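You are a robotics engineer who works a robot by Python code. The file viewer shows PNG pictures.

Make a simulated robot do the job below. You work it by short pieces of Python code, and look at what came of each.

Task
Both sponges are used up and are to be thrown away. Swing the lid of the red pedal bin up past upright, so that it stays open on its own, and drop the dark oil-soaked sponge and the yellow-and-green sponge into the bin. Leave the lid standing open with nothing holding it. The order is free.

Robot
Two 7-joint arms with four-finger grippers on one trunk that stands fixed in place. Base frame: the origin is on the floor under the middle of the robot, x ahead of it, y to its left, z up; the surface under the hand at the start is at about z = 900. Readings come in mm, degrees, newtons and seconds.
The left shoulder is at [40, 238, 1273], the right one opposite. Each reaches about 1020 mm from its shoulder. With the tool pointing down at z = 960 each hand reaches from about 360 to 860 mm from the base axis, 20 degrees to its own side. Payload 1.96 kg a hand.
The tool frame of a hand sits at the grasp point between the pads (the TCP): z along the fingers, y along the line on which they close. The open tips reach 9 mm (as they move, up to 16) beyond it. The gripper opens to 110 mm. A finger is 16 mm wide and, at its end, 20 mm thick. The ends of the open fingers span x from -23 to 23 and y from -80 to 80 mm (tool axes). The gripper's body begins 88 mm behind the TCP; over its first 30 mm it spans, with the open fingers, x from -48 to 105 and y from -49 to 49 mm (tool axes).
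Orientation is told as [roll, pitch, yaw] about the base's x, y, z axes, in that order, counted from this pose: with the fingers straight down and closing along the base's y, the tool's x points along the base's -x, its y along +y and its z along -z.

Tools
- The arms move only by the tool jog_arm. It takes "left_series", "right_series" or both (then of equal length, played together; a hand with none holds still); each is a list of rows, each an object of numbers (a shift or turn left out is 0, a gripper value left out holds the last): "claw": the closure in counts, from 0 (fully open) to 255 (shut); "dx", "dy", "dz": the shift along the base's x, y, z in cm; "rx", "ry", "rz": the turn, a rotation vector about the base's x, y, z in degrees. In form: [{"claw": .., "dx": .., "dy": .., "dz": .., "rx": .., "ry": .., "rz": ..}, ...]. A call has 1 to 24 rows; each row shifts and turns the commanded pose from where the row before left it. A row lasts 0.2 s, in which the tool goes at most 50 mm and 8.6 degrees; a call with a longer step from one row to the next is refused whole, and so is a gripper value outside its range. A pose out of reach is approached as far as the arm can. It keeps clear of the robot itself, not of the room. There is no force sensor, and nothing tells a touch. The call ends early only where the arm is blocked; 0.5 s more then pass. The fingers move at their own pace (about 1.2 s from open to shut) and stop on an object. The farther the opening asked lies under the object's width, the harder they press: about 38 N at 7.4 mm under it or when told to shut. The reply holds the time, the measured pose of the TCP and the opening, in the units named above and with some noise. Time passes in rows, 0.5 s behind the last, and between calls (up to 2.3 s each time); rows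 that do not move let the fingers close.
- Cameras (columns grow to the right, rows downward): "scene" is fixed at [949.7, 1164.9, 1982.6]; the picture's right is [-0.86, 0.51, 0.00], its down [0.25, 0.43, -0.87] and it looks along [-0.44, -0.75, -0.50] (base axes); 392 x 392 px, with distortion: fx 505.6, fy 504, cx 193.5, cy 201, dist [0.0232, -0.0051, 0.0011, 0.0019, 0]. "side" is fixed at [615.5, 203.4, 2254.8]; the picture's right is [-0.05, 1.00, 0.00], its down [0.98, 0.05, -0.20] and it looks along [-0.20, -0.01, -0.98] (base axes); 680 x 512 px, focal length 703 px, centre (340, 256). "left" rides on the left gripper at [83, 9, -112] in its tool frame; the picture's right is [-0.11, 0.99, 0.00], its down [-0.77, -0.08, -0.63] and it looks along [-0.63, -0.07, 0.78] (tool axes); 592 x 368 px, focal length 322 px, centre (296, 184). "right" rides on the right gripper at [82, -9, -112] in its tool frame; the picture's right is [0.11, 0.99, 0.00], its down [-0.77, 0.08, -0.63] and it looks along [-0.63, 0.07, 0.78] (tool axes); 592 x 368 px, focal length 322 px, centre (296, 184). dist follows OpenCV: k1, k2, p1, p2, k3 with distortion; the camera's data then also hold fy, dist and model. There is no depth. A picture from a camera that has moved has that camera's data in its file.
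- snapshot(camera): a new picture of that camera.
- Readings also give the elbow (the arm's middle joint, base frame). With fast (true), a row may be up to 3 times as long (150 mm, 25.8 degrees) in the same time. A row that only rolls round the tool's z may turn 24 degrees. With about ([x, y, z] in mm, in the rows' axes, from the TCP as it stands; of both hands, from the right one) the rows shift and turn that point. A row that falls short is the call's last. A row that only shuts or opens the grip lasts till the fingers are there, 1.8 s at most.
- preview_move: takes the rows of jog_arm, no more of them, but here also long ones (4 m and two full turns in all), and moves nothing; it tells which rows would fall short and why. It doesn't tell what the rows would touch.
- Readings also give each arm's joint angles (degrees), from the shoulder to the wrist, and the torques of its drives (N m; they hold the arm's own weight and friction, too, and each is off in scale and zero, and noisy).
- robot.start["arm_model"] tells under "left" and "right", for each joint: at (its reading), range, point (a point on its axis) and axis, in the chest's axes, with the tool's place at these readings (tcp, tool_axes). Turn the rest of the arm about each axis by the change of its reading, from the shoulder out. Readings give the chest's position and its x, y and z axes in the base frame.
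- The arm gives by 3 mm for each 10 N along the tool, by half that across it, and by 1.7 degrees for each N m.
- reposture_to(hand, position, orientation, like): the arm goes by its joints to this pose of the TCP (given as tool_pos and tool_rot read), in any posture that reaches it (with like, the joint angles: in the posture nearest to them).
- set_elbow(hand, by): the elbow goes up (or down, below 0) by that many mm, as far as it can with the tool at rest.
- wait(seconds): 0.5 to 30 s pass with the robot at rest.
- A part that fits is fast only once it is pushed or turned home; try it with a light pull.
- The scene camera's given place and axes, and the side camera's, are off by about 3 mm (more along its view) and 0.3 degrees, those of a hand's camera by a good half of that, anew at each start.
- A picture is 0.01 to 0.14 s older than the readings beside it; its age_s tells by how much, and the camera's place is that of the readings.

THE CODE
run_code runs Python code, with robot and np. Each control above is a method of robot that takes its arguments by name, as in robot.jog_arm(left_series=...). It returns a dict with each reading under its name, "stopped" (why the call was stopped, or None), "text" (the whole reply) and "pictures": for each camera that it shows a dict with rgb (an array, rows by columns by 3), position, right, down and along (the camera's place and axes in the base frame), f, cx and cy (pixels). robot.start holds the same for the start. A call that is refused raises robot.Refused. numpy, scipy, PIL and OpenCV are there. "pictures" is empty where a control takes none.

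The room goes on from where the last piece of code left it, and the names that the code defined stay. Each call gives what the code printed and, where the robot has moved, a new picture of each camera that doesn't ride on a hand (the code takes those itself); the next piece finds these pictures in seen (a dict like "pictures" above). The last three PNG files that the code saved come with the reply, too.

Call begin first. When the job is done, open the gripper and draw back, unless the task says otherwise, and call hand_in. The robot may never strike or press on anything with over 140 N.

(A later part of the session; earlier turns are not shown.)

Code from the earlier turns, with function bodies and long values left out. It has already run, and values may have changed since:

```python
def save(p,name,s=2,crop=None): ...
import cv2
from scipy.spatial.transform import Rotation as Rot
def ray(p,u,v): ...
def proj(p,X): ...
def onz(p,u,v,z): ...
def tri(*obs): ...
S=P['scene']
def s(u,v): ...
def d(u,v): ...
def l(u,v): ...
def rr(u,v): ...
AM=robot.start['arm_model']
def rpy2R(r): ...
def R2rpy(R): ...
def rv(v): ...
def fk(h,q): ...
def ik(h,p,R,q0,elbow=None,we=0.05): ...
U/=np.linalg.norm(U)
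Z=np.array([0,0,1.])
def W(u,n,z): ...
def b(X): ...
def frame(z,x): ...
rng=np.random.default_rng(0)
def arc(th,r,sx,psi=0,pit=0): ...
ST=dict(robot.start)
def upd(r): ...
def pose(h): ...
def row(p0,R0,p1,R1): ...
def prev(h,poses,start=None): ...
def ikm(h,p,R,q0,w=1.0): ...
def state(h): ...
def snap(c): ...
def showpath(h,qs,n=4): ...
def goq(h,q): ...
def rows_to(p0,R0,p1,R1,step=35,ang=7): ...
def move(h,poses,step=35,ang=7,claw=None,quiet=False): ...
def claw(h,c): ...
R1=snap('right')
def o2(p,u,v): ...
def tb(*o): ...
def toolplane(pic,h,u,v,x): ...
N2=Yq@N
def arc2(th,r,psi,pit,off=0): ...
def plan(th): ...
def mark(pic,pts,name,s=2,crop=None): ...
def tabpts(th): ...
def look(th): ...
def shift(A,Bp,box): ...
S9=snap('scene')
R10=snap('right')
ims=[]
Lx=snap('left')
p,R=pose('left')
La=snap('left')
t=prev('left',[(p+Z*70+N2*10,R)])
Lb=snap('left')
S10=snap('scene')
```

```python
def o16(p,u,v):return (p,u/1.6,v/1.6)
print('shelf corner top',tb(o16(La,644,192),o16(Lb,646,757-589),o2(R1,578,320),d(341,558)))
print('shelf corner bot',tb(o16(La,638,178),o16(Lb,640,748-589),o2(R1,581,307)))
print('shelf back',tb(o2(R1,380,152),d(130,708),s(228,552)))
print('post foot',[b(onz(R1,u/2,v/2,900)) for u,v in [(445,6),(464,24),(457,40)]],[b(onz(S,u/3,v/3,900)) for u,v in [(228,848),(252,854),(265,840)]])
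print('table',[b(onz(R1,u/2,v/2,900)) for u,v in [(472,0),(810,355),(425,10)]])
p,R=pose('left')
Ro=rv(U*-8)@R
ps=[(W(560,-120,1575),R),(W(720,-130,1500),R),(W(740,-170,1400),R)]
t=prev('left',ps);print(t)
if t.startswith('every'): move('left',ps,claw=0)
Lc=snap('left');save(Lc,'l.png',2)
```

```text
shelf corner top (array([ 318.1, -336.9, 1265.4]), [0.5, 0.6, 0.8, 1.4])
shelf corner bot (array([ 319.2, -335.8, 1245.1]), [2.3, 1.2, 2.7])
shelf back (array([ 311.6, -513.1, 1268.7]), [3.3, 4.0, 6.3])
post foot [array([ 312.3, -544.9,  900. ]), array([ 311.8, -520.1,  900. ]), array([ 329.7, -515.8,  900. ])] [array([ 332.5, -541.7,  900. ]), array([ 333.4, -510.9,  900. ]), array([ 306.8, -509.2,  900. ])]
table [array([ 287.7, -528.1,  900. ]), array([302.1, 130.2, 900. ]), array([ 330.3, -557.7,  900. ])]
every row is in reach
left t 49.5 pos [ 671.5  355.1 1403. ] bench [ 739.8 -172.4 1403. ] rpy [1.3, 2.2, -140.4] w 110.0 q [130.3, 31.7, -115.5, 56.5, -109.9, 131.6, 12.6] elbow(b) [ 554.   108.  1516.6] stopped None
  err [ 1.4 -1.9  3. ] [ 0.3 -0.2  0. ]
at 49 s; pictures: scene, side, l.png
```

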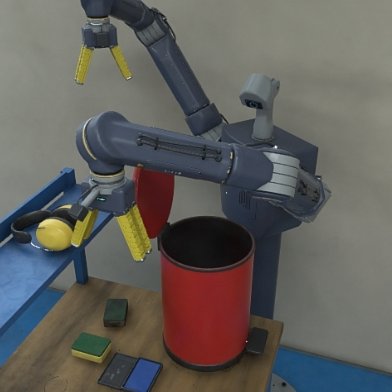

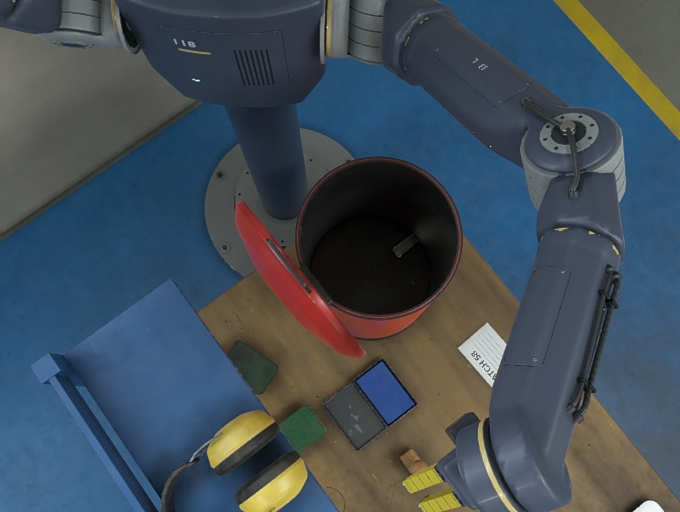

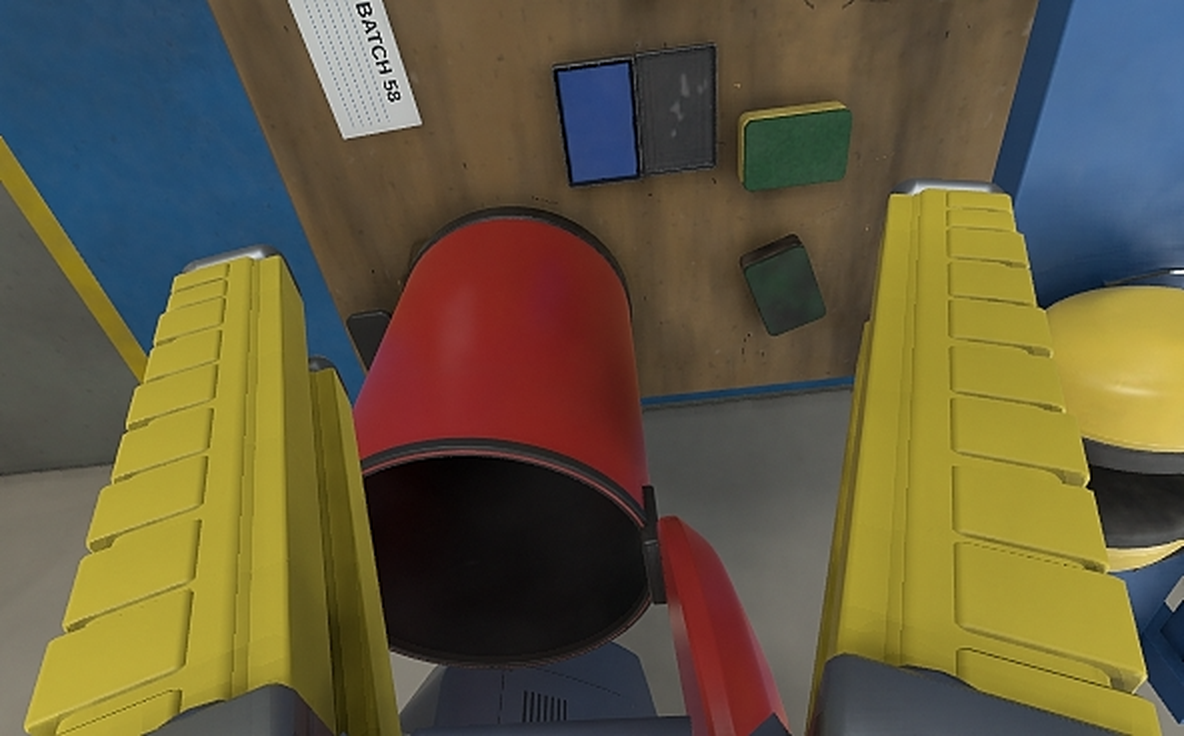

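```python
print(tb(o2(Lc,744,194),d(611,808),s(335,1019)), tb(o2(Lc,740,119),d(655,860),s(303,1071)))
print(tb(o2(Lc,745,268),d(558,735),s(379,958)),tb(o2(Lc,771,339),d(480,679),s(384,897),o2(R1,541,194)))
for z in [930,934]:
  G=np.array([b(onz(Lc,u/2,v/2,z)) for u,v in [(740,118),(852,106),(848,181),(744,193)]]);print(G,G.mean(0))
  K=np.array([b(onz(Lc,u/2,v/2,z)) for u,v in [(744,268),(802,243),(829,314),(771,339)]]);print(K,K.mean(0))
print('ink',[b(onz(Lc,u/2,v/2,905)) for u,v in [(554,66),(716,44),(717,167),(570,186)]])
print('shelf edge',[b(onz(Lc,u/2,v/2,1245)) for u,v in [(1038,2),(997,178)]],[b(onz(Lc,u/2,v/2,1265)) for u,v in [(1073,2),(1018,195)]])
save(Lc,'l.png',6,(340,30,460,190))
```

```text
(array([ 564. , -300.5,  932.5]), [1.9, 6.6, 8.4]) (array([ 628.9, -298.4,  928.6]), [5.0, 4.6, 6.9])
(array([ 481.1, -298.9,  933.1]), [6.8, 6.8, 13.3]) (array([ 389.3, -332.3,  926.1]), [2.1, 7.3, 10.0, 6.2])
[[ 635.5 -298.1  930. ]
 [ 632.3 -395.8  930. ]
 [ 563.6 -399.5  930. ]
 [ 565.4 -302.2  930. ]] [ 599.2 -348.9  930. ]
[[ 484.9 -303.   930. ]
 [ 504.9 -360.3  930. ]
 [ 415.8 -394.6  930. ]
 [ 391.8 -333.5  930. ]] [ 449.4 -347.8  930. ]
[[ 636.7 -297.3  934. ]
 [ 633.5 -394.3  934. ]
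 [ 565.3 -398.   934. ]
 [ 567.1 -301.4  934. ]] [ 600.7 -347.7  934. ]
[[ 487.2 -302.1  934. ]
 [ 507.1 -359.1  934. ]
 [ 418.6 -393.1  934. ]
 [ 394.7 -332.4  934. ]] [ 451.9 -346.7  934. ]
ink [array([ 694.6, -140.8,  905. ]), array([ 693.1, -282.2,  905. ]), array([ 584.6, -281.4,  905. ]), array([ 585.5, -138.2,  905. ])]
shelf edge [array([ 760. , -344.6, 1245. ]), array([ 692. , -345.7, 1245. ])] [array([ 762.6, -344.5, 1265. ]), array([ 692.5, -343.9, 1265. ])]
at 49 s; pictures: l.png
```

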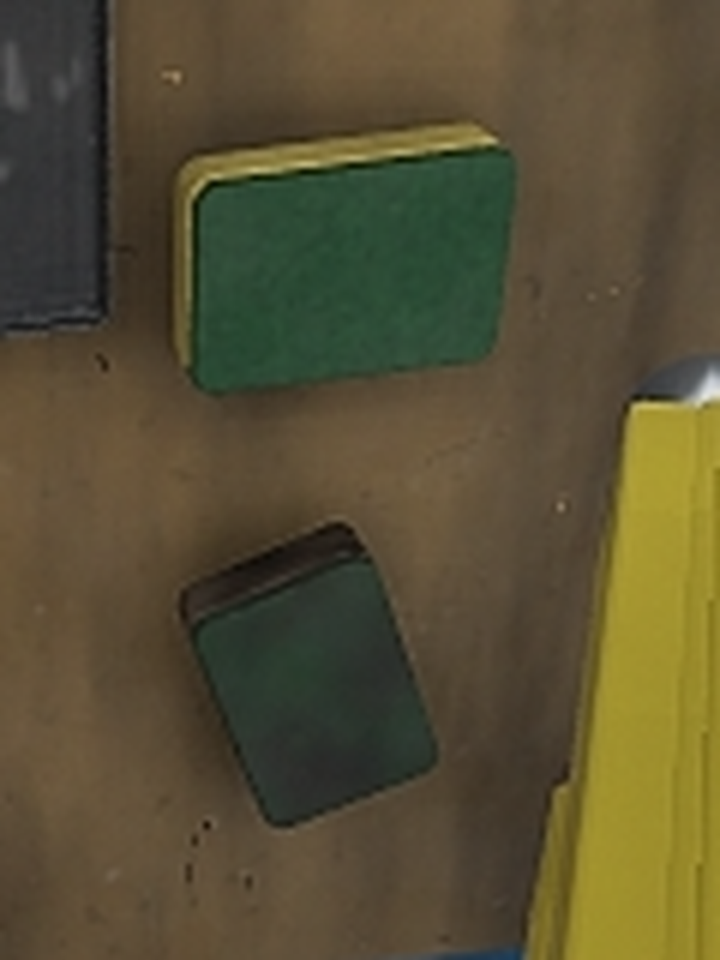

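```python
def dbox(X,lo,hi):
    dd=np.maximum(np.array(lo)-X,X-np.array(hi)); return np.linalg.norm(np.maximum(dd,0),axis=1)+np.minimum(dd.max(1),0)
def dcyl(X,c,ax,r,h0,h1):
    v=X-np.array(c); a=v@ax; rad=np.linalg.norm(v-np.outer(a,ax),axis=1)
    dd=np.stack([rad-r,np.maximum(h0-a,a-h1)],1); return np.linalg.norm(np.maximum(dd,0),axis=1)+np.minimum(dd.max(1),0)
BC=np.array([449,-59,0.])
th_=np.radians(96.5); ld=np.array([0,np.cos(th_),np.sin(th_)]); ln=np.array([0,-np.sin(th_),np.cos(th_)]); hg=np.array([448,-179,1252.])
ENV={'table':lambda X:dbox(X,[288,-570,850],[2500,152,900]),
 'shelf':lambda X:dbox(X,[314,-550,1243],[2500,-336,1268]),
 'post':lambda X:dbox(X,[303,-550,900],[337,-507,1360]),
 'rail':lambda X:dbox(X,[303,-550,1268],[2500,-507,1360]),
 'muffs':lambda X:dbox(X,[520,-520,1268],[720,-335,1385]),
 'bin':lambda X:dcyl(X,BC,Z,125,900,1250),
 'lid':lambda X:np.minimum(dcyl(X,hg+ld*120,ln,126,-6,36),np.linalg.norm(X-(hg+ld*245),axis=1)-38),
 'wall':lambda X:X[:,0]+480}
def spheres(h,q,w=110):
    p,R,pts,axs=fk(h,q); out=[]
    def seg(a,c,r,name,n=8):
        for t in np.linspace(0,1,n): out.append((a+(c-a)*t,r,name))
    seg(pts[1],pts[3],58,'upper',10); out.append((pts[3],72,'elbow')); seg(pts[3],pts[5],56,'fore',10); out.append((pts[5],66,'wrist'))
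    seg(pts[5],p-R[:,2]*150,52,'wlink',3); out.append((p-R[:,2]*115,68,'body')); out.append((p+R@np.array([88,0,-115]),30,'cam'))
    for sy in[-1,1]:
        for sx in [-1,1]:
            seg(p+R@np.array([15*sx,sy*(w/2+11),0]),p+R@np.array([15*sx,sy*38,-85]),14,'finger',4)
    return b(np.array([o[0] for o in out])),np.array([o[1] for o in out]),[o[2] for o in out]
def clear(h,q,w=110,n=3):
    X,r,nm=spheres(h,q,w); res=[]
    for k,f in ENV.items():
        dd=f(X)-r
        if k=='table': dd=np.where([x=='finger' for x in nm],999,dd)
        i=dd.argmin(); res.append((int(dd[i]),k,nm[i]))
    return sorted(res)[:n]
def gpose(head,al,be=0):
    # head: bench heading of the tool's -x; al: lean of the fingers toward that heading; be: lean toward +u
    f_=rv(Z*head)@U; R=frame(-Z,-f_); R=rv(np.cross(-Z,f_)*al)@R
    return rv(np.cross(-Z,U)*be)@R
print('now',clear('right',ST['right_joint angles']),clear('left',ST['left_joint angles']))
rg=np.array(AM['right']['range'])
for name,p,R in [('dark',W(447,-348,926),gpose(19.5,20)),('green+90',W(600,-348,922),gpose(88.5,0,8)),('green-90',W(600,-348,922),gpose(-91.5,0,8))]:
    print(name,b(R[:,2])*100)
    for k in range(14):
        q,e=ik('right',p,R,rng.uniform(rg[:,0],rg[:,1]))
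        if e<1: print('  ',q,'el',b(fk('right',q)[2][3]),clear('right',q))
```

```text
now [(202, 'post', 'finger'), (202, 'rail', 'finger'), (264, 'wall', 'elbow')] [(84, 'muffs', 'finger'), (98, 'bin', 'upper'), (129, 'lid', 'body')]
dark [ 32.2  11.4 -94. ]
   [  54.7   17.2  -62.4  103.6 -161.   110.7  155.2] el [  78.9 -520.3 1036. ] [(32, 'post', 'fore'), (36, 'shelf', 'wrist'), (66, 'table', 'body')]
   [  87.1   20.2 -106.8  103.6 -124.6   65.1 -169. ] el [ 114.4 -577.8 1241.8] [(5, 'post', 'fore'), (18, 'shelf', 'fore'), (47, 'rail', 'fore')]
   [  50.2   14.6  -56.   103.6   90.8 -118.    47.1] el [  79.4 -497.5 1008.8] [(36, 'shelf', 'wrist'), (39, 'post', 'fore'), (66, 'table', 'body')]
   [ 32.1  -7.2 -24.1 103.6 129.2 161.   85.8] el [ 113.8 -323.6  918.7] [(36, 'shelf', 'wrist'), (66, 'table', 'body'), (71, 'post', 'wrist')]
   [ 102.2   12.6 -128.4  103.6 -110.3   41.2 -155.4] el [ 153.4 -543.2 1345. ] [(-18, 'shelf', 'fore'), (7, 'post', 'fore'), (10, 'rail', 'fore')]
   [ 71.   21.7 -84.9 103.6  90.7 -87.2  46.7] el [  89.4 -569.7 1137.8] [(15, 'post', 'fore'), (36, 'shelf', 'wrist'), (66, 'table', 'body')]
   [ 111.6    2.8 -144.   103.6  -98.9   21.4 -145.9] el [ 190.9 -484.1 1411.3] [(-43, 'shelf', 'fore'), (22, 'post', 'fore'), (22, 'rail', 'fore')]
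   [ 111.6    2.8 -144.   103.6   91.8  -21.4   45. ] el [ 190.9 -484.1 1411.3] [(-43, 'shelf', 'fore'), (22, 'post', 'fore'), (22, 'rail', 'fore')]
green+90 [ 13.9  -0.  -99. ]
   [  89.1   -5.6 -112.1   58.5 -103.1   74.8   93.2] el [ 252.4 -437.  1253.8] [(-43, 'shelf', 'fore'), (14, 'post', 'elbow'), (15, 'rail', 'elbow')]
   [  60.8   -9.7  -51.7   58.5   80.9 -120.5  -37.7] el [ 231.9 -384.2 1080.5] [(29, 'shelf', 'wrist'), (54, 'muffs', 'wrist'), (67, 'table', 'body')]
   [  81.8   -3.8  -96.7   58.5 -122.3   86.9   88.9] el [ 242.3 -444.4 1206.5] [(-6, 'shelf', 'fore'), (15, 'post', 'elbow'), (34, 'rail', 'elbow')]
   [  90.9   -6.4 -115.9   58.5  121.8  -71.9  -46.3] el [ 255.3 -432.8 1265.2] [(-52, 'shelf', 'fore'), (16, 'post', 'elbow'), (16, 'rail', 'elbow')]
   [  67.2   -5.9  -66.4   58.5 -161.   110.3   71.8] el [ 231.7 -416.5 1116. ] [(29, 'shelf', 'wrist'), (43, 'post', 'elbow'), (54, 'muffs', 'wrist')]
   [ 56.3 -14.1 -39.4  58.5 161.  127.4  49. ] el [ 234.9 -350.  1058.8] [(29, 'shelf', 'wrist'), (54, 'muffs', 'wrist'), (67, 'table', 'body')]
   [ 101.9  -15.5 -144.    58.5  -57.4   52.9   88.8] el [ 279.  -376.8 1333.4] [(-63, 'shelf', 'fore'), (19, 'muffs', 'fore'), (60, 'post', 'elbow')]
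green-90 [ 13.9  -0.  -99. ]
   [  83.9   -4.1 -101.    58.5  111.1  -83.5  138.6] el [ 244.8 -443.9 1219.9] [(-16, 'shelf', 'fore'), (13, 'post', 'elbow'), (26, 'rail', 'elbow')]
   [  52.3  -20.   -25.7   58.5  142.1  132.2 -142.9] el [ 241.3 -306.9 1045.4] [(29, 'shelf', 'wrist'), (54, 'muffs', 'wrist'), (67, 'table', 'body')]
   [  67.2   -5.9  -66.4   58.5 -161.   110.3 -108.2] el [ 231.6 -416.6 1115.9] [(29, 'shelf', 'wrist'), (43, 'post', 'elbow'), (54, 'muffs', 'wrist')]
   [ 82.7  -3.9 -98.5  58.5 109.5 -85.5 139.2] el [ 243.3 -444.4 1212.1] [(-10, 'shelf', 'fore'), (14, 'post', 'elbow'), (31, 'rail', 'elbow')]
   [  68.3   -5.5  -68.7   58.5   91.8 -108.7  143.2] el [ 231.9 -420.5 1122.1] [(29, 'shelf', 'wrist'), (39, 'post', 'elbow'), (54, 'muffs', 'wrist')]
   [  88.6   -5.4 -110.9   58.5 -104.6   75.7  -87. ] el [ 251.4 -438.2 1250.3] [(-40, 'shelf', 'fore'), (13, 'post', 'elbow'), (15, 'rail', 'elbow')]
   [  64.7   -7.1  -60.8   58.5   87.  -114.4  143.1] el [ 231.2 -405.7 1101.5] [(29, 'shelf', 'wrist'), (52, 'post', 'elbow'), (54, 'muffs', 'wrist')]
at 49 s; pictures: none, as the robot has not moved
```

```python
from scipy.spatial.transform import Slerp
def interp(poses,step=40,ang=10):
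    out=[poses[0]]
    for (p0,R0_),(p1,R1_) in zip(poses[:-1],poses[1:]):
        dr=Rot.from_matrix(R1_@R0_.T).as_rotvec(degrees=True)
        n=max(1,int(np.ceil(max(np.linalg.norm(p1-p0)/step,np.linalg.norm(dr)/ang))))
        out+=[(p0+(p1-p0)*k/n,rv(dr*k/n)@R0_) for k in range(1,n+1)]
    return out
def sim(h,q,poses,w=110,every=1):
    q=np.array(q,float)
    for i,(p,R) in enumerate(interp(poses)):
        q,e=ikm(h,p,R,q)
        if i%every==0: print(b(p).round(),q.round(),round(e),'el',b(fk(h,q)[2][3]).round(),clear(h,q,w,2))
    return q
qg=np.array([50.2,14.6,-56,103.6,90.8,-118,47.1])
path=[(W(447,-348,926),gpose(19.5,20)),(W(447,-348,960),gpose(19.5,25)),(W(300,-350,970),gpose(19.5,20)),(W(240,-350,1020),gpose(19.5,15)),(W(230,-340,1200),gpose(30,25)),(W(240,-250,1320),gpose(45,45)),(W(290,-100,1330),gpose(35,50)),(W(440,-50,1320),gpose(10,50))]
sim('right',qg,path,70)
```

```text
[ 447. -348.  926.] [  50.   15.  -56.  104.   91. -118.   47.] 0 el [  79. -498. 1009.] [(36, 'shelf', 'wrist'), (39, 'post', 'fore')]
[ 447. -348.  960.] [  51.   16.  -53.  108.   91. -116.   47.] 0 el [  74. -505. 1013.] [(10, 'shelf', 'wrist'), (38, 'post', 'fore')]
[ 410. -348.  962.] [  51.   20.  -55.  114.   94. -118.   52.] 0 el [  50. -524. 1018.] [(5, 'shelf', 'wrist'), (47, 'post', 'fore')]
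[ 373. -349.  965.] [  51.   24.  -56.  119.   97. -120.   56.] 0 el [  27. -541. 1025.] [(5, 'shelf', 'wrist'), (60, 'post', 'fore')]
[ 337. -349.  968.] [  51.   27.  -57.  125.  100. -121.   60.] 0 el [   3. -556. 1033.] [(17, 'shelf', 'wrist'), (71, 'post', 'wrist')]
[ 300. -350.  970.] [  52.   31.  -59.  130.  102. -121.   63.] 0 el [ -21. -570. 1042.] [(39, 'shelf', 'wrist'), (81, 'post', 'body')]
[ 270. -350.  995.] [  57.   34.  -61.  135.  109. -122.   70.] 0 el [ -25. -592. 1079.] [(46, 'shelf', 'wrist'), (91, 'post', 'body')]
[ 240. -350. 1020.] [  63.   37.  -64.  139.  116. -123.   75.] 0 el [ -30. -611. 1118.] [(63, 'shelf', 'wrist'), (104, 'post', 'body')]
[ 238. -348. 1056.] [  67.   38.  -62.  140.  121. -122.   74.] 0 el [ -27. -619. 1143.] [(63, 'shelf', 'body'), (107, 'post', 'body')]
[ 236. -346. 1092.] [  71.   38.  -59.  140.  125. -120.   73.] 0 el [ -26. -625. 1168.] [(51, 'shelf', 'body'), (109, 'post', 'body')]
[ 234. -344. 1128.] [  74.   38.  -56.  140.  130. -119.   71.] 0 el [ -25. -630. 1192.] [(49, 'shelf', 'body'), (111, 'post', 'body')]
[ 232. -342. 1164.] [  78.   39.  -53.  140.  134. -118.   69.] 0 el [ -24. -634. 1216.] [(53, 'shelf', 'body'), (113, 'post', 'body')]
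[ 230. -340. 1200.] [  83.   40.  -53.  138.  137. -115.   65.] 0 el [ -29. -638. 1247.] [(47, 'shelf', 'finger'), (115, 'post', 'body')]
[ 232. -317. 1230.] [  84.   39.  -50.  138.  138. -110.   62.] 0 el [ -22. -637. 1259.] [(31, 'shelf', 'finger'), (118, 'lid', 'body')]
[ 235. -295. 1260.] [  86.   37.  -47.  138.  138. -105.   58.] 0 el [ -12. -635. 1270.] [(28, 'shelf', 'finger'), (108, 'lid', 'body')]
[ 237. -272. 1290.] [  87.   35.  -45.  138.  137. -100.   55.] 0 el [   1. -631. 1279.] [(46, 'shelf', 'finger'), (82, 'lid', 'finger')]
[ 240. -250. 1320.] [ 88.  33. -42. 137. 137. -96.  53.] 0 el [  16. -626. 1286.] [(53, 'lid', 'finger'), (64, 'shelf', 'finger')]
[ 252. -212. 1322.] [ 91.  28. -45. 139. 130. -94.  62.] 0 el [  54. -611. 1305.] [(23, 'lid', 'finger'), (86, 'shelf', 'finger')]
[ 265. -175. 1325.] [ 94.  23. -48. 140. 123. -93.  71.] 0 el [  91. -589. 1327.] [(9, 'lid', 'finger'), (104, 'bin', 'finger')]
[ 277. -137. 1328.] [ 98.  17. -51. 141. 117. -93.  80.] 0 el [ 127. -562. 1351.] [(5, 'lid', 'finger'), (81, 'bin', 'finger')]
[ 290. -100. 1330.] [101.  11. -54. 141. 111. -94.  89.] 0 el [ 160. -530. 1376.] [(30, 'lid', 'finger'), (64, 'bin', 'finger')]
[ 327.  -87. 1328.] [103.   7. -59. 137. 107. -96.  95.] 0 el [ 180. -506. 1389.] [(26, 'lid', 'body'), (52, 'bin', 'finger')]
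[ 365.  -75. 1325.] [106.   4. -64. 132. 102. -97. 101.] 0 el [ 194. -481. 1409.] [(21, 'lid', 'body'), (49, 'bin', 'finger')]
[ 402.  -63. 1322.] [110.   0. -70. 127.  98. -95. 106.] 0 el [ 205. -453. 1435.] [(33, 'lid', 'body'), (47, 'bin', 'finger')]
[ 440.  -50. 1320.] [114.  -4. -75. 120.  96. -93. 110.] 0 el [ 213. -421. 1462.] [(37, 'lid', 'fore'), (44, 'bin', 'finger')]
at 49 s; pictures: none, as the robot has not moved
```

```python
def showpath2(h,qs,n=4):
    for qa,qb in zip(qs[:-1],qs[1:]):
        qa=np.array(qa,float);qb=np.array(qb,float)
        pa=fk(h,qa)[0];pb=fk(h,qb)[0]
        for t in np.linspace(0,1,n+1)[1:]:
            q=qa+(qb-qa)*t;p,R,pts,_=fk(h,q)
            dd=(pb-pa)/np.linalg.norm(pb-pa); dev=np.linalg.norm((p-pa)-dd*np.clip((p-pa)@dd,0,np.linalg.norm(pb-pa)))
            print(q.round(),'tcp',b(p).round(),'wr',b(pts[5]).round(),'el',b(pts[3]).round(),'dev',round(dev),'sink',round(min(pa[2],pb[2])-p[2]),clear(h,q,110,2))
        print()
qs=[ST['right_joint angles'],[150,45,-110,90,-70,80,80],[130,55,-85,100,0,25,70],[115,58,-70,105,100,-40,65],[100,55,-62,115,125,-100,65]]
showpath2('right',qs)
```

```text
[ 159.   33. -122.   82.  -85.  127.   84.] tcp [ 198. -494. 1545.] wr [ 162. -487. 1770.] el [-151. -473. 1627.] dev 20 sink 14 [(186, 'post', 'finger'), (186, 'rail', 'finger')]
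[ 156.   37. -118.   85.  -80.  111.   82.] tcp [ 230. -510. 1538.] wr [ 152. -505. 1752.] el [-160. -499. 1605.] dev 26 sink 21 [(184, 'post', 'finger'), (184, 'rail', 'finger')]
[ 153.   41. -114.   87.  -75.   96.   81.] tcp [ 261. -516. 1542.] wr [ 139. -521. 1734.] el [-171. -522. 1582.] dev 19 sink 17 [(161, 'post', 'finger'), (161, 'rail', 'finger')]
[ 150.   45. -110.   90.  -70.   80.   80.] tcp [ 286. -518. 1559.] wr [ 123. -537. 1716.] el [-183. -542. 1557.] dev 0 sink 0 [(148, 'post', 'finger'), (148, 'rail', 'finger')]

[ 145.   48. -104.   92.  -52.   66.   78.] tcp [ 303. -461. 1586.] wr [ 121. -542. 1698.] el [-181. -562. 1533.] dev 44 sink -28 [(163, 'post', 'finger'), (163, 'rail', 'finger')]
[140.  50. -98.  95. -35.  52.  75.] tcp [ 300. -426. 1632.] wr [ 115. -548. 1681.] el [-182. -579. 1507.] dev 58 sink -73 [(205, 'lid', 'finger'), (213, 'post', 'finger')]
[135.  52. -91.  98. -18.  39.  72.] tcp [ 286. -418. 1683.] wr [ 105. -555. 1664.] el [-185. -593. 1482.] dev 40 sink -124 [(223, 'lid', 'finger'), (223, 'wall', 'elbow')]
[130.  55. -85. 100.   0.  25.  70.] tcp [ 267. -438. 1727.] wr [  92. -561. 1649.] el [-190. -605. 1456.] dev 0 sink -168 [(217, 'wall', 'elbow'), (252, 'post', 'cam')]

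[126.  56. -81. 101.  25.   9.  69.] tcp [ 270. -484. 1754.] wr [  92. -565. 1637.] el [-188. -612. 1440.] dev 51 sink -141 [(219, 'wall', 'elbow'), (247, 'post', 'cam')]
[122.  56. -78. 102.  50.  -8.  68.] tcp [ 284. -538. 1740.] wr [  90. -568. 1625.] el [-187. -619. 1425.] dev 76 sink -127 [(221, 'wall', 'elbow'), (226, 'post', 'cam')]
[119.  57. -74. 104.  75. -24.  66.] tcp [ 303. -571. 1688.] wr [  88. -572. 1613.] el [-186. -624. 1409.] dev 58 sink -74 [(195, 'post', 'cam'), (195, 'rail', 'cam')]
[115.  58. -70. 105. 100. -40.  65.] tcp [ 311. -568. 1613.] wr [  84. -576. 1601.] el [-187. -629. 1393.] dev 0 sink 0 [(171, 'post', 'cam'), (171, 'rail', 'cam')]

[111.  57. -68. 108. 106. -55.  65.] tcp [ 321. -563. 1537.] wr [  98. -568. 1580.] el [-176. -634. 1381.] dev 20 sink -194 [(132, 'post', 'finger'), (132, 'rail', 'finger')]
[108.  56. -66. 110. 112. -70.  65.] tcp [ 317. -556. 1464.] wr [ 110. -559. 1559.] el [-166. -638. 1367.] dev 25 sink -121 [(75, 'post', 'finger'), (75, 'rail', 'finger')]
[104.  56. -64. 112. 119. -85.  65.] tcp [ 300. -550. 1398.] wr [ 119. -550. 1537.] el [-157. -642. 1352.] dev 17 sink -56 [(35, 'post', 'finger'), (35, 'rail', 'finger')]
[ 100.   55.  -62.  115.  125. -100.   65.] tcp [ 275. -548. 1343.] wr [ 127. -541. 1516.] el [-148. -645. 1336.] dev 0 sink 0 [(7, 'post', 'finger'), (7, 'rail', 'finger')]
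at 49 s; pictures: none, as the robot has not moved
```

```python
try:
    for q in [[150,45,-110,90,-70,80,80],[130,58,-85,100,0,30,70],[120,62,-70,105,100,-45,65]]:
        goq('right',np.array(q,float)); print(clear('right',ST['right_joint angles']))
        if ST['stopped'] or np.abs(np.array(ST['right_joint angles'])-q)[:4].max()>30: print('differs');break
except robot.Refused as ex: print('refused',ex)
```

```text
right t 51.8 pos [ 555.3 -203.  1559.6] bench [ 286.  -517.4 1559.6] rpy [-45.3, -9.8, 128.0] w 110.1 q [152.3, 44.2, -114.0, 89.8, -66.7, 78.2, 78.6] elbow(b) [-188.5 -533.  1567.3] stopped None
[(148, 'post', 'finger'), (148, 'rail', 'finger'), (221, 'wall', 'elbow')]
refused it found no way there; nothing moved
at 52 s; pictures: scene, side
```

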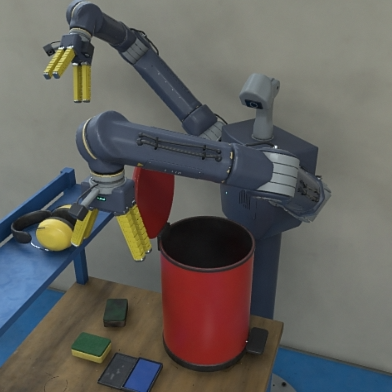

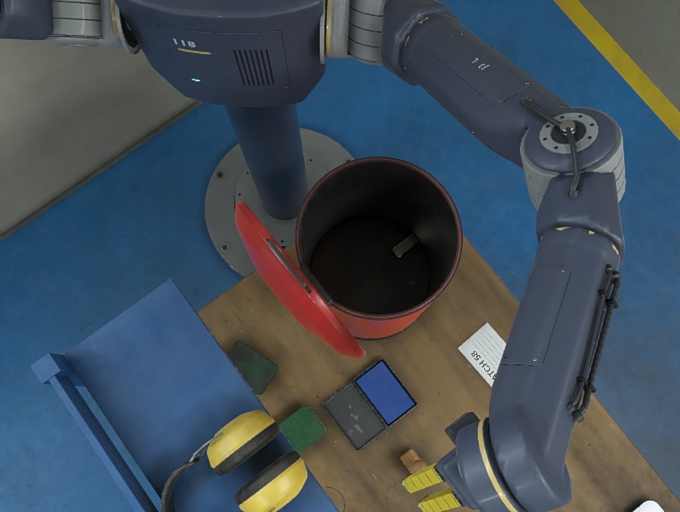

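```python
qc=np.array(ST['right_joint angles'])
cands=[np.array([135,55,-90,100,60,-50,50.]),np.array([130,58,-85,100,100,-45,65.]),np.array([140,50,-100,95,110,-70,-20.])]
for q in cands: showpath2('right',[qc,q])
for q in cands:
    try:
        goq('right',q); print(clear('right',ST['right_joint angles'])); break
    except robot.Refused as ex: print('refused',ex)
```

```text
[ 148.   47. -108.   92.  -35.   46.   71.] tcp [ 323. -451. 1652.] wr [ 120. -541. 1701.] el [-187. -553. 1543.] dev 118 sink -93 [(218, 'post', 'finger'), (218, 'rail', 'finger')]
[ 144.   50. -102.   95.   -3.   14.   64.] tcp [ 316. -472. 1755.] wr [ 112. -545. 1686.] el [-190. -569. 1520.] dev 170 sink -197 [(218, 'wall', 'elbow'), (278, 'lid', 'finger')]
[139.  52. -96.  97.  28. -18.  57.] tcp [ 296. -569. 1786.] wr [ 100. -549. 1673.] el [-195. -584. 1496.] dev 118 sink -228 [(213, 'wall', 'elbow'), (299, 'post', 'cam')]
[135.  55. -90. 100.  60. -50.  50.] tcp [ 276. -663. 1716.] wr [  85. -554. 1660.] el [-201. -596. 1472.] dev 0 sink -158 [(206, 'wall', 'elbow'), (266, 'post', 'cam')]

[ 147.   48. -107.   92.  -25.   47.   75.] tcp [ 312. -433. 1660.] wr [ 118. -547. 1697.] el [-187. -558. 1537.] dev 135 sink -102 [(217, 'lid', 'finger'), (220, 'wall', 'elbow')]
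[ 141.   51. -100.   95.   17.   17.   72.] tcp [ 299. -472. 1764.] wr [ 107. -558. 1678.] el [-192. -578. 1506.] dev 185 sink -205 [(216, 'wall', 'elbow'), (269, 'post', 'cam')]
[136.  55. -92.  97.  58. -14.  68.] tcp [ 297. -576. 1756.] wr [  90. -569. 1661.] el [-199. -595. 1475.] dev 121 sink -197 [(208, 'wall', 'elbow'), (248, 'post', 'cam')]
[130.  58. -85. 100. 100. -45.  65.] tcp [ 294. -613. 1641.] wr [  69. -579. 1644.] el [-210. -607. 1444.] dev 0 sink -82 [(197, 'wall', 'elbow'), (205, 'post', 'cam')]

[ 149.   46. -110.   91.  -23.   41.   54.] tcp [ 329. -443. 1678.] wr [ 126. -542. 1704.] el [-184. -546. 1552.] dev 147 sink -120 [(224, 'wall', 'elbow'), (227, 'lid', 'finger')]
[ 146.   47. -107.   92.   22.    4.   29.] tcp [ 333. -509. 1778.] wr [ 126. -547. 1692.] el [-182. -558. 1537.] dev 223 sink -219 [(225, 'wall', 'elbow'), (310, 'post', 'wrist')]
[ 143.   49. -104.   94.   66.  -33.    5.] tcp [ 335. -625. 1728.] wr [ 125. -552. 1680.] el [-181. -569. 1522.] dev 159 sink -169 [(226, 'wall', 'elbow'), (285, 'post', 'body')]
[ 140.   50. -100.   95.  110.  -70.  -20.] tcp [ 311. -641. 1572.] wr [ 122. -557. 1669.] el [-181. -580. 1506.] dev 0 sink -13 [(151, 'post', 'finger'), (151, 'rail', 'finger')]

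right t 55.2 pos [ 644.1 -318.7 1715.9] bench [ 277.2 -663.  1715.9] rpy [-122.0, -62.1, 129.9] w 110.1 q [167.2, 45.0, -140.6, 100.0, 36.9, -27.7, 85.3] elbow(b) [-245.6 -493.5 1588.9] stopped None
[(160, 'wall', 'elbow'), (266, 'post', 'cam'), (266, 'rail', 'cam')]
at 55 s; pictures: scene, side
```

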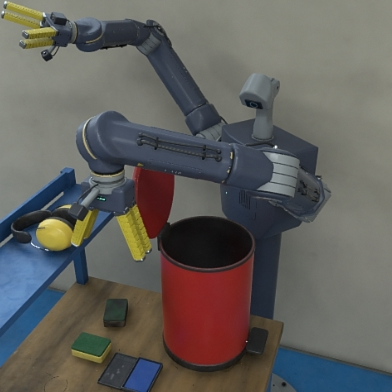

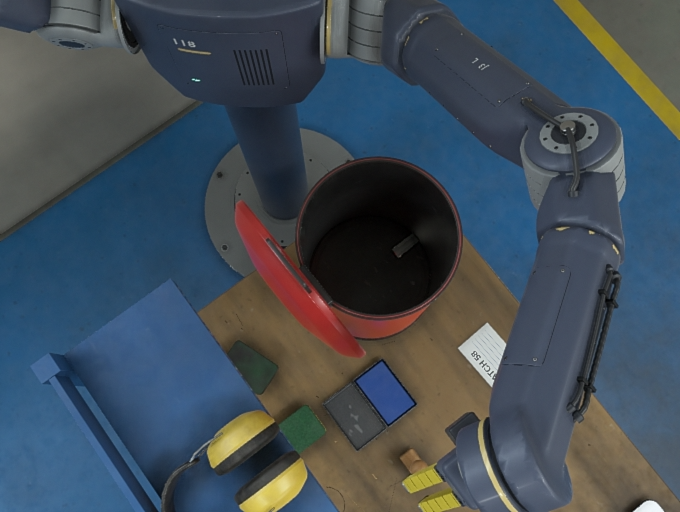

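```python
p,R=pose('right'); print(b(R.T))
ps=[(W(230,-560,1560),gpose(-10,55)),(W(200,-420,1450),gpose(25,45))]
qe=sim('right',ST['right_joint angles'],[(p,R)]+ps,every=2)
print(prev('right',ps))
```

```text
[[-0.  -0.5 -0.9]
 [ 0.5  0.7 -0.4]
 [ 0.8 -0.5  0.2]]
[ 277. -663. 1716.] [ 155.   51. -121.  100.   51.  -37.   66.] 0 el [-236. -545. 1537.] [(171, 'wall', 'elbow'), (265, 'post', 'cam')]
[ 261. -629. 1664.] [ 146.   56. -100.  103.   88.  -57.   45.] 0 el [-236. -573. 1498.] [(172, 'wall', 'elbow'), (252, 'post', 'cam')]
[ 246. -594. 1612.] [143.  57. -92. 103. 113. -73.  45.] 0 el [-231. -580. 1488.] [(176, 'wall', 'elbow'), (216, 'post', 'finger')]
[ 230. -560. 1560.] [141.  56. -91. 101. 133. -86.  48.] 0 el [-226. -582. 1486.] [(181, 'wall', 'elbow'), (186, 'post', 'finger')]
[ 218. -504. 1516.] [136.  59. -85. 108. 142. -86.  40.] 0 el [-230. -594. 1461.] [(157, 'post', 'finger'), (157, 'rail', 'finger')]
[ 206. -448. 1472.] [129.  59. -78. 114. 149. -87.  34.] 0 el [-219. -608. 1437.] [(119, 'post', 'finger'), (119, 'rail', 'finger')]
every row is in reach
at 55 s; pictures: scene, side
```

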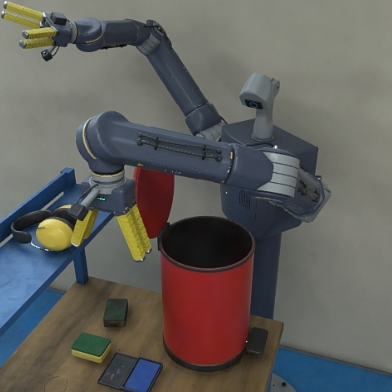

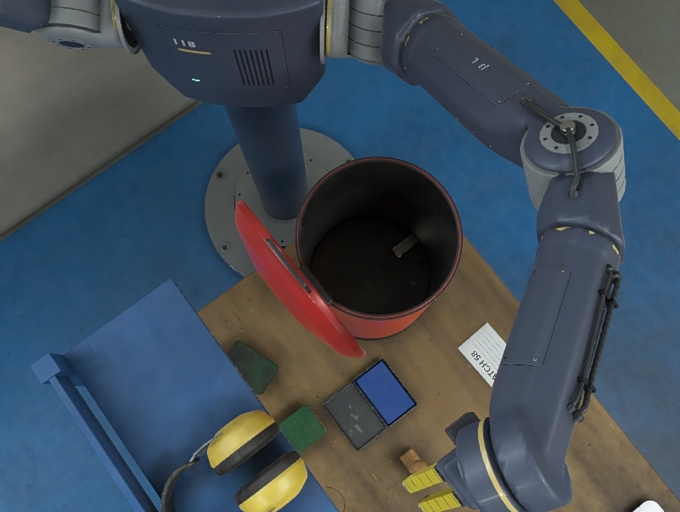

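```python
move('right',ps); print(clear('right',ST['right_joint angles']))
r=upd(robot.set_elbow(hand='right',by=-150)); state('right'); print(clear('right',ST['right_joint angles']))
p,R=pose('right')
ps=[(W(215,-370,1330),gpose(25,30)),(W(215,-360,1200),gpose(22,15)),(W(240,-350,1030),gpose(19.5,15))]
qe=sim('right',ST['right_joint angles'],[(p,R)]+ps,every=2)
print(prev('right',ps))
```

```text
right t 58.7 pos [ 425.6 -187.1 1450.3] bench [ 198.6 -420.4 1450.3] rpy [0.0, -45.2, 66.2] w 110.1 q [141.5, 59.9, -96.6, 116.9, 155.9, -77.8, 19.3] elbow(b) [-243.2 -586.6 1466.9] stopped None
  err [-0.8 -1.2  0.3] [ 0.2 -0.1  0.2]
[(105, 'post', 'finger'), (105, 'rail', 'finger'), (161, 'wall', 'elbow')]
right t 61.1 pos [ 425.8 -186.6 1450.8] bench [ 199.  -420.1 1450.8] rpy [0.2, -45.3, 66.1] w 110.1 q [92.8, 41.4, -24.9, 116.8, 159.7, -129.1, 67.8] elbow(b) [ -56.4 -641.1 1319.1] stopped None
[(105, 'post', 'finger'), (105, 'rail', 'finger'), (183, 'shelf', 'finger')]
[ 199. -420. 1451.] [  96.   46.  -32.  117.  156. -120.   59.] 0 el [ -89. -644. 1337.] [(105, 'post', 'finger'), (105, 'rail', 'finger')]
[ 207. -395. 1390.] [ 102.   50.  -48.  123.  151. -109.   54.] 0 el [-116. -642. 1358.] [(76, 'post', 'finger'), (76, 'rail', 'finger')]
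[ 215. -370. 1330.] [ 107.   49.  -62.  129.  147. -102.   55.] 0 el [-109. -637. 1378.] [(77, 'shelf', 'finger'), (81, 'post', 'finger')]
[ 215. -365. 1265.] [108.  48. -73. 133. 141. -99.  56.] 0 el [-100. -635. 1384.] [(46, 'shelf', 'finger'), (85, 'post', 'finger')]
[ 215. -360. 1200.] [107.  45. -82. 136. 136. -99.  61.] 0 el [ -72. -634. 1378.] [(58, 'shelf', 'finger'), (89, 'post', 'finger')]
[ 225. -356. 1132.] [ 99.  43. -84. 139. 124. -96.  64.] 0 el [ -52. -640. 1328.] [(48, 'shelf', 'body'), (89, 'post', 'finger')]
[ 235. -352. 1064.] [ 90.  42. -87. 139. 111. -96.  66.] 0 el [ -37. -641. 1273.] [(58, 'shelf', 'body'), (88, 'post', 'finger')]
every row is in reach
at 61 s; pictures: scene, side
```

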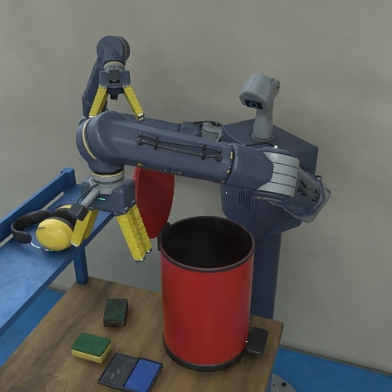

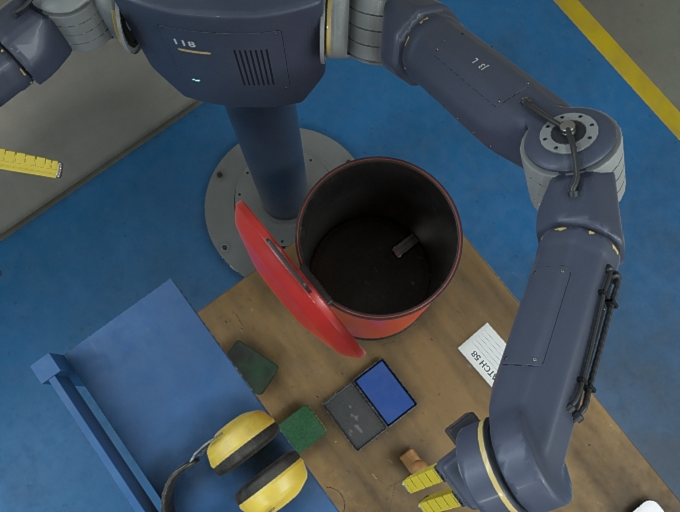

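```python
move('right',ps,step=30); print(clear('right',ST['right_joint angles']))
dz=1040-ST['right_elbow'][2]
r=upd(robot.set_elbow(hand='right',by=float(dz))); state('right'); print(clear('right',ST['right_joint angles']))
R11=snap('right');save(R11,'r.png',2); save(snap('left'),'l.png',2)
```

```text
right t 64.7 pos [ 408.9 -106.  1030. ] bench [ 239.1 -348.2 1030. ] rpy [-0.3, -14.7, 60.6] w 109.7 q [60.1, 34.6, -58.0, 138.8, 122.8, -132.3, 80.4] elbow(b) [ -22.3 -602.2 1097.9] stopped None
  err [-1.8  0.8  0. ] [-0.4 -0.1  0. ]
[(63, 'shelf', 'wrist'), (89, 'post', 'finger'), (117, 'rail', 'wrist')]
right t 65.8 pos [ 408.8 -106.3 1030.3] bench [ 238.9 -348.4 1030.3] rpy [-0.2, -14.8, 60.6] w 110.1 q [50.9, 28.6, -46.0, 138.8, 140.0, -157.3, 96.2] elbow(b) [  -5.6 -565.1 1040. ] stopped None
[(63, 'shelf', 'wrist'), (90, 'post', 'finger'), (117, 'rail', 'wrist')]
at 66 s; pictures: scene, side, r.png, l.png
```

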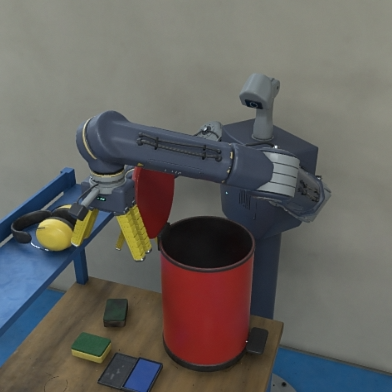

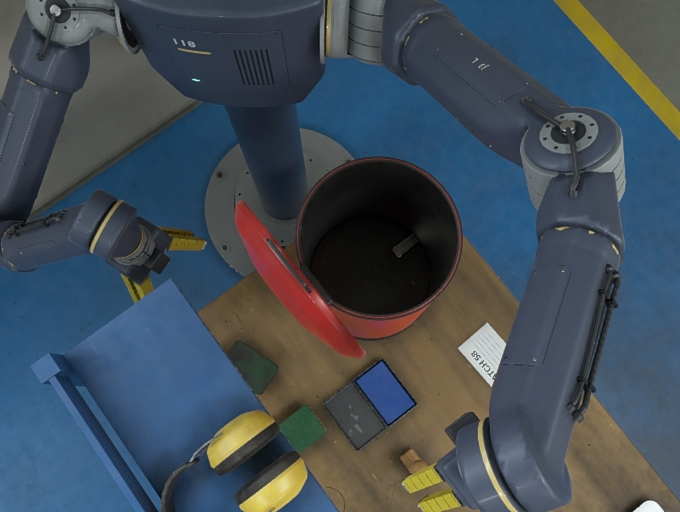

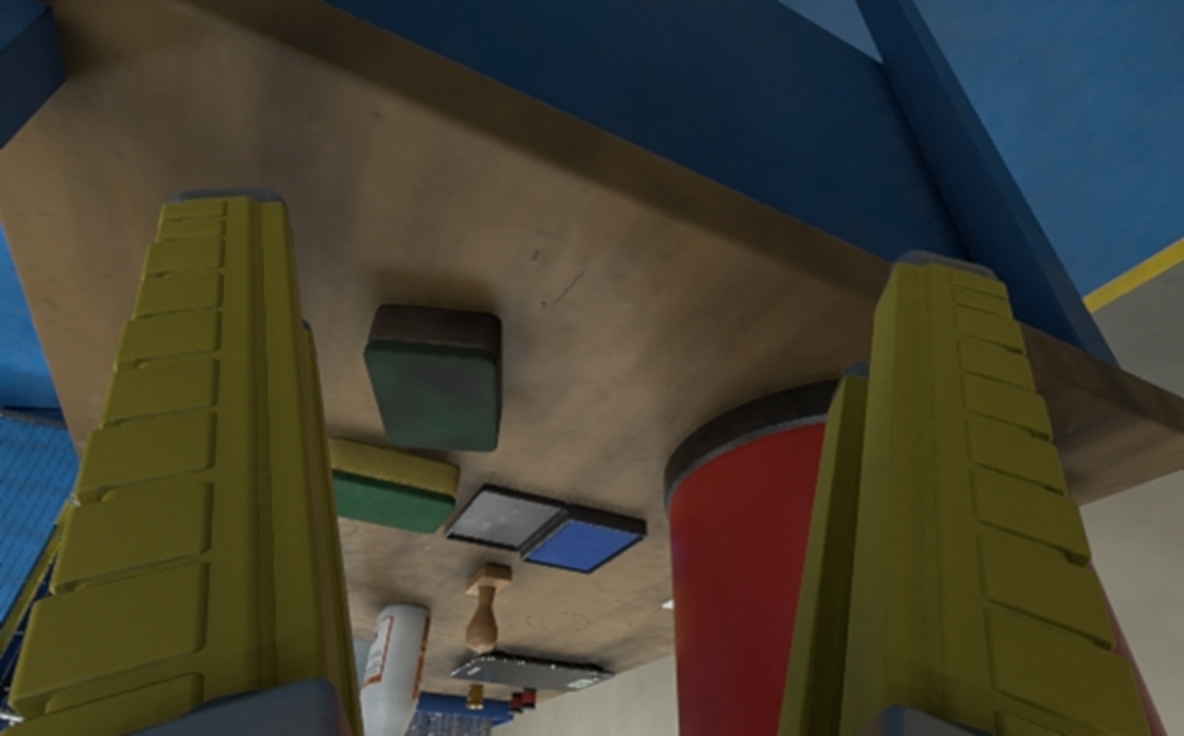

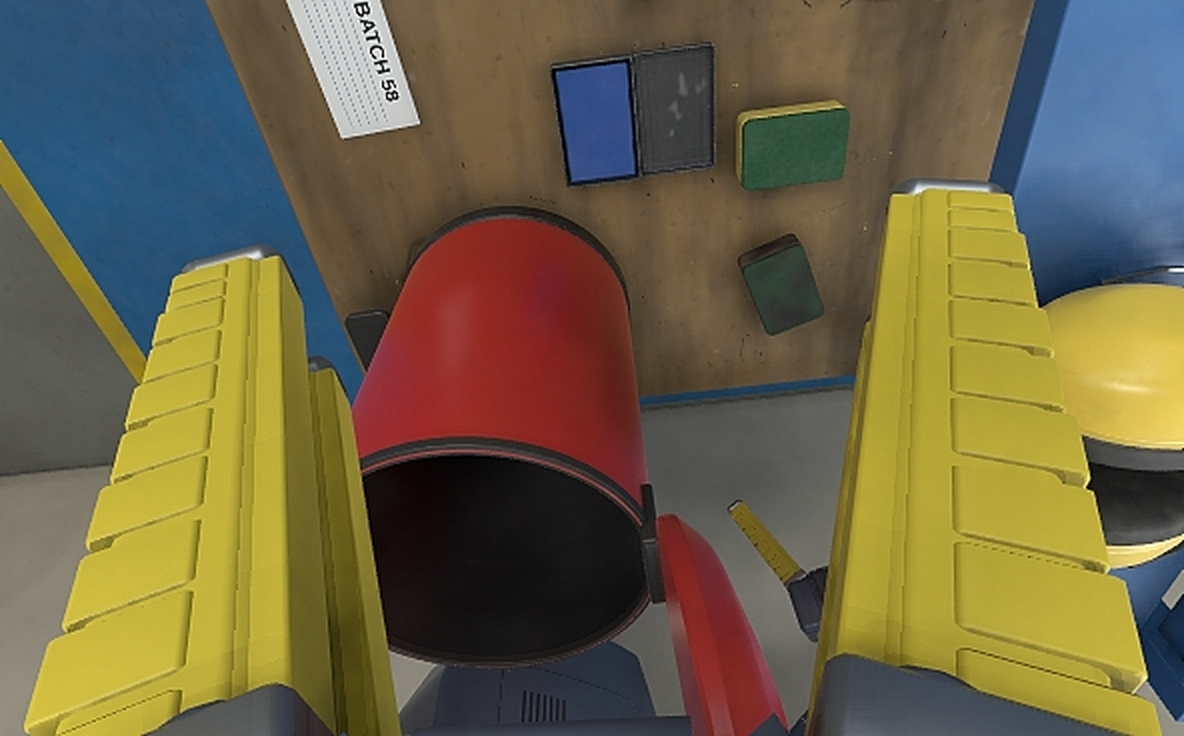

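```python
pairs=[((361,341),(829,314)),((502,351),(771,339)),((498,454),(744,268)),((386,448),(802,243))]
Xs=[tb(o2(R11,*a),o2(Lc,*c)) for a,c in pairs]
for x in Xs: print(x)
K=np.array([x[0] for x in Xs]);print(K.mean(0)); dv=(K[2]+K[3]-K[0]-K[1])/2;print(np.degrees(np.arctan2(dv[1],dv[0])),np.linalg.norm(dv),np.linalg.norm((K[1]+K[2]-K[0]-K[3])/2))
print('bottom',[b(onz(R11,u/2,v/2,900)) for u,v in [(378,304),(501,315)]])
print('green',tb(o2(R11,457,497),o2(Lc,744,194)),tb(o2(R11,436,534),o2(Lc,740,118)))
p,R=pose('right')
ps=[(W(270,-375,975),gpose(19.5,32)),(W(370,-372,960),gpose(19.5,32)),(W(440,-351,955),gpose(19.5,30)),(W(447,-348,927),gpose(19.5,22))]
qe=sim('right',ST['right_joint angles'],[(p,R)]+ps,every=1)
print(prev('right',ps))
```

```text
(array([ 412.8, -395.3,  925.5]), [1.0, 1.0])
(array([ 388.2, -332.5,  925.7]), [2.1, 2.1])
(array([ 483.8, -301.4,  929. ]), [1.9, 1.9])
(array([ 505.2, -361.7,  930.4]), [1.4, 1.4])
[ 447.5 -347.7  927.7]
18.992250336442194 99.54130949346298 65.65152132971664
bottom [array([ 412.8, -391.7,  900. ]), array([ 391.7, -332.7,  900. ])]
green (array([ 562.7, -303.2,  926. ]), [0.1, 0.1]) (array([ 634.7, -299.1,  927.4]), [0.5, 0.5])
[ 239. -348. 1030.] [  56.   32.  -52.  139.  129. -142.   86.] 0 el [ -14. -584. 1069.] [(64, 'shelf', 'wrist'), (91, 'post', 'finger')]
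[ 254. -362. 1003.] [  42.   32.  -42.  138.  114. -137.   70.] 0 el [ -55. -551. 1003.] [(73, 'post', 'finger'), (82, 'shelf', 'wrist')]
[ 270. -375.  975.] [  28.   27.  -28.  136.  103. -132.   51.] 0 el [ -84. -486.  931.] [(55, 'post', 'finger'), (108, 'shelf', 'wrist')]
[ 303. -374.  970.] [  30.   23.  -29.  131.  100. -133.   49.] 0 el [ -54. -474.  926.] [(52, 'post', 'finger'), (81, 'shelf', 'wrist')]
[ 337. -373.  965.] [  31.   19.  -30.  127.   97. -133.   46.] 0 el [ -25. -459.  923.] [(48, 'post', 'body'), (58, 'shelf', 'wrist')]
[ 370. -372.  960.] [  32.   15.  -30.  121.   94. -132.   43.] 0 el [   3. -444.  921.] [(39, 'post', 'wrist'), (40, 'shelf', 'wrist')]
[ 405. -362.  958.] [  34.   10.  -32.  116.   91. -132.   42.] 0 el [  36. -430.  926.] [(26, 'shelf', 'wrist'), (40, 'post', 'wrist')]
[ 440. -351.  955.] [  36.    7.  -34.  111.   87. -131.   41.] 0 el [  67. -417.  934.] [(24, 'shelf', 'wrist'), (51, 'post', 'wrist')]
[ 447. -348.  927.] [  40.    6.  -40.  105.   89. -134.   45.] 0 el [  83. -425.  948.] [(38, 'shelf', 'wrist'), (62, 'post', 'fore')]
every row is in reach
at 66 s; pictures: scene, side
```

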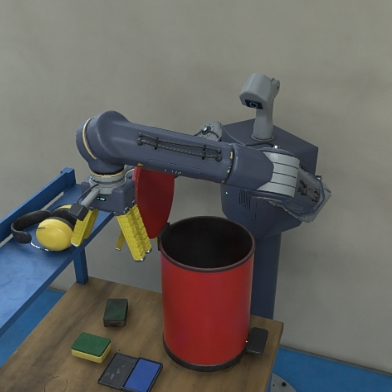

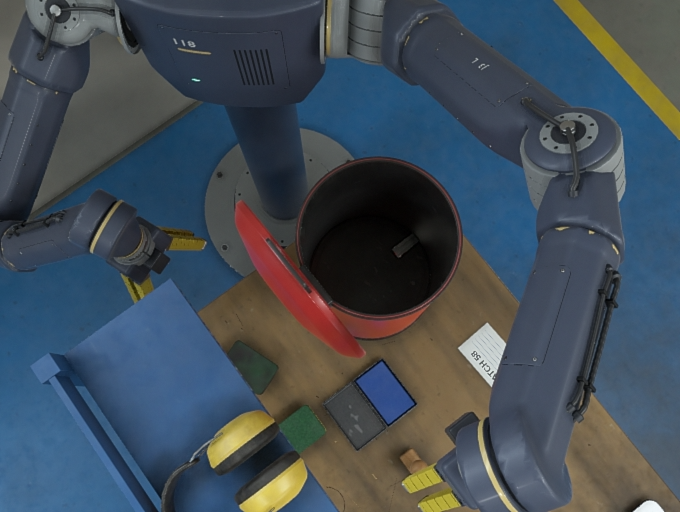

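```python
move('right',[(W(270,-365,975),gpose(19,28)),(W(330,-368,962),gpose(19,28))],step=25); print(clear('right',ST['right_joint angles']))
p,R=pose('right')
ps=[(W(400,-363,952),gpose(19,25)),(W(440,-350,948),gpose(19,20))]
qe=sim('right',ST['right_joint angles'],[(p,R)]+ps,every=1)
R12=snap('right');save(R12,'r.png',2)
```

```text
right t 67.5 pos [492.1 -62.7 961.9] bench [ 330.3 -370.1  961.9] rpy [0.1, -27.8, 59.9] w 110.1 q [31.7, 16.8, -30.7, 126.5, 103.8, -143.5, 55.4] elbow(b) [  -8.6 -454.7  924.7] stopped None
  err [ 1.6 -1.4 -0.1] [-0.1  0.2 -0. ]
[(48, 'shelf', 'wrist'), (54, 'post', 'body'), (96, 'rail', 'wrist')]
[ 330. -370.  962.] [  33.   20.  -34.  126.  101. -137.   53.] 0 el [ -19. -473.  935.] [(49, 'shelf', 'wrist'), (53, 'post', 'body')]
[ 365. -367.  957.] [  37.   17.  -37.  121.   98. -135.   52.] 0 el [  11. -471.  944.] [(27, 'shelf', 'wrist'), (46, 'post', 'wrist')]
[ 400. -363.  952.] [  39.   13.  -39.  115.   95. -134.   50.] 0 el [  42. -461.  951.] [(18, 'shelf', 'wrist'), (46, 'post', 'wrist')]
[ 420. -356.  950.] [  42.   12.  -42.  110.   95. -135.   51.] 0 el [  64. -462.  965.] [(16, 'shelf', 'wrist'), (52, 'post', 'fore')]
[ 440. -350.  948.] [  45.   10.  -45.  106.   96. -135.   52.] 0 el [  87. -461.  979.] [(14, 'shelf', 'wrist'), (51, 'post', 'fore')]
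at 67 s; pictures: scene, side, r.png
```

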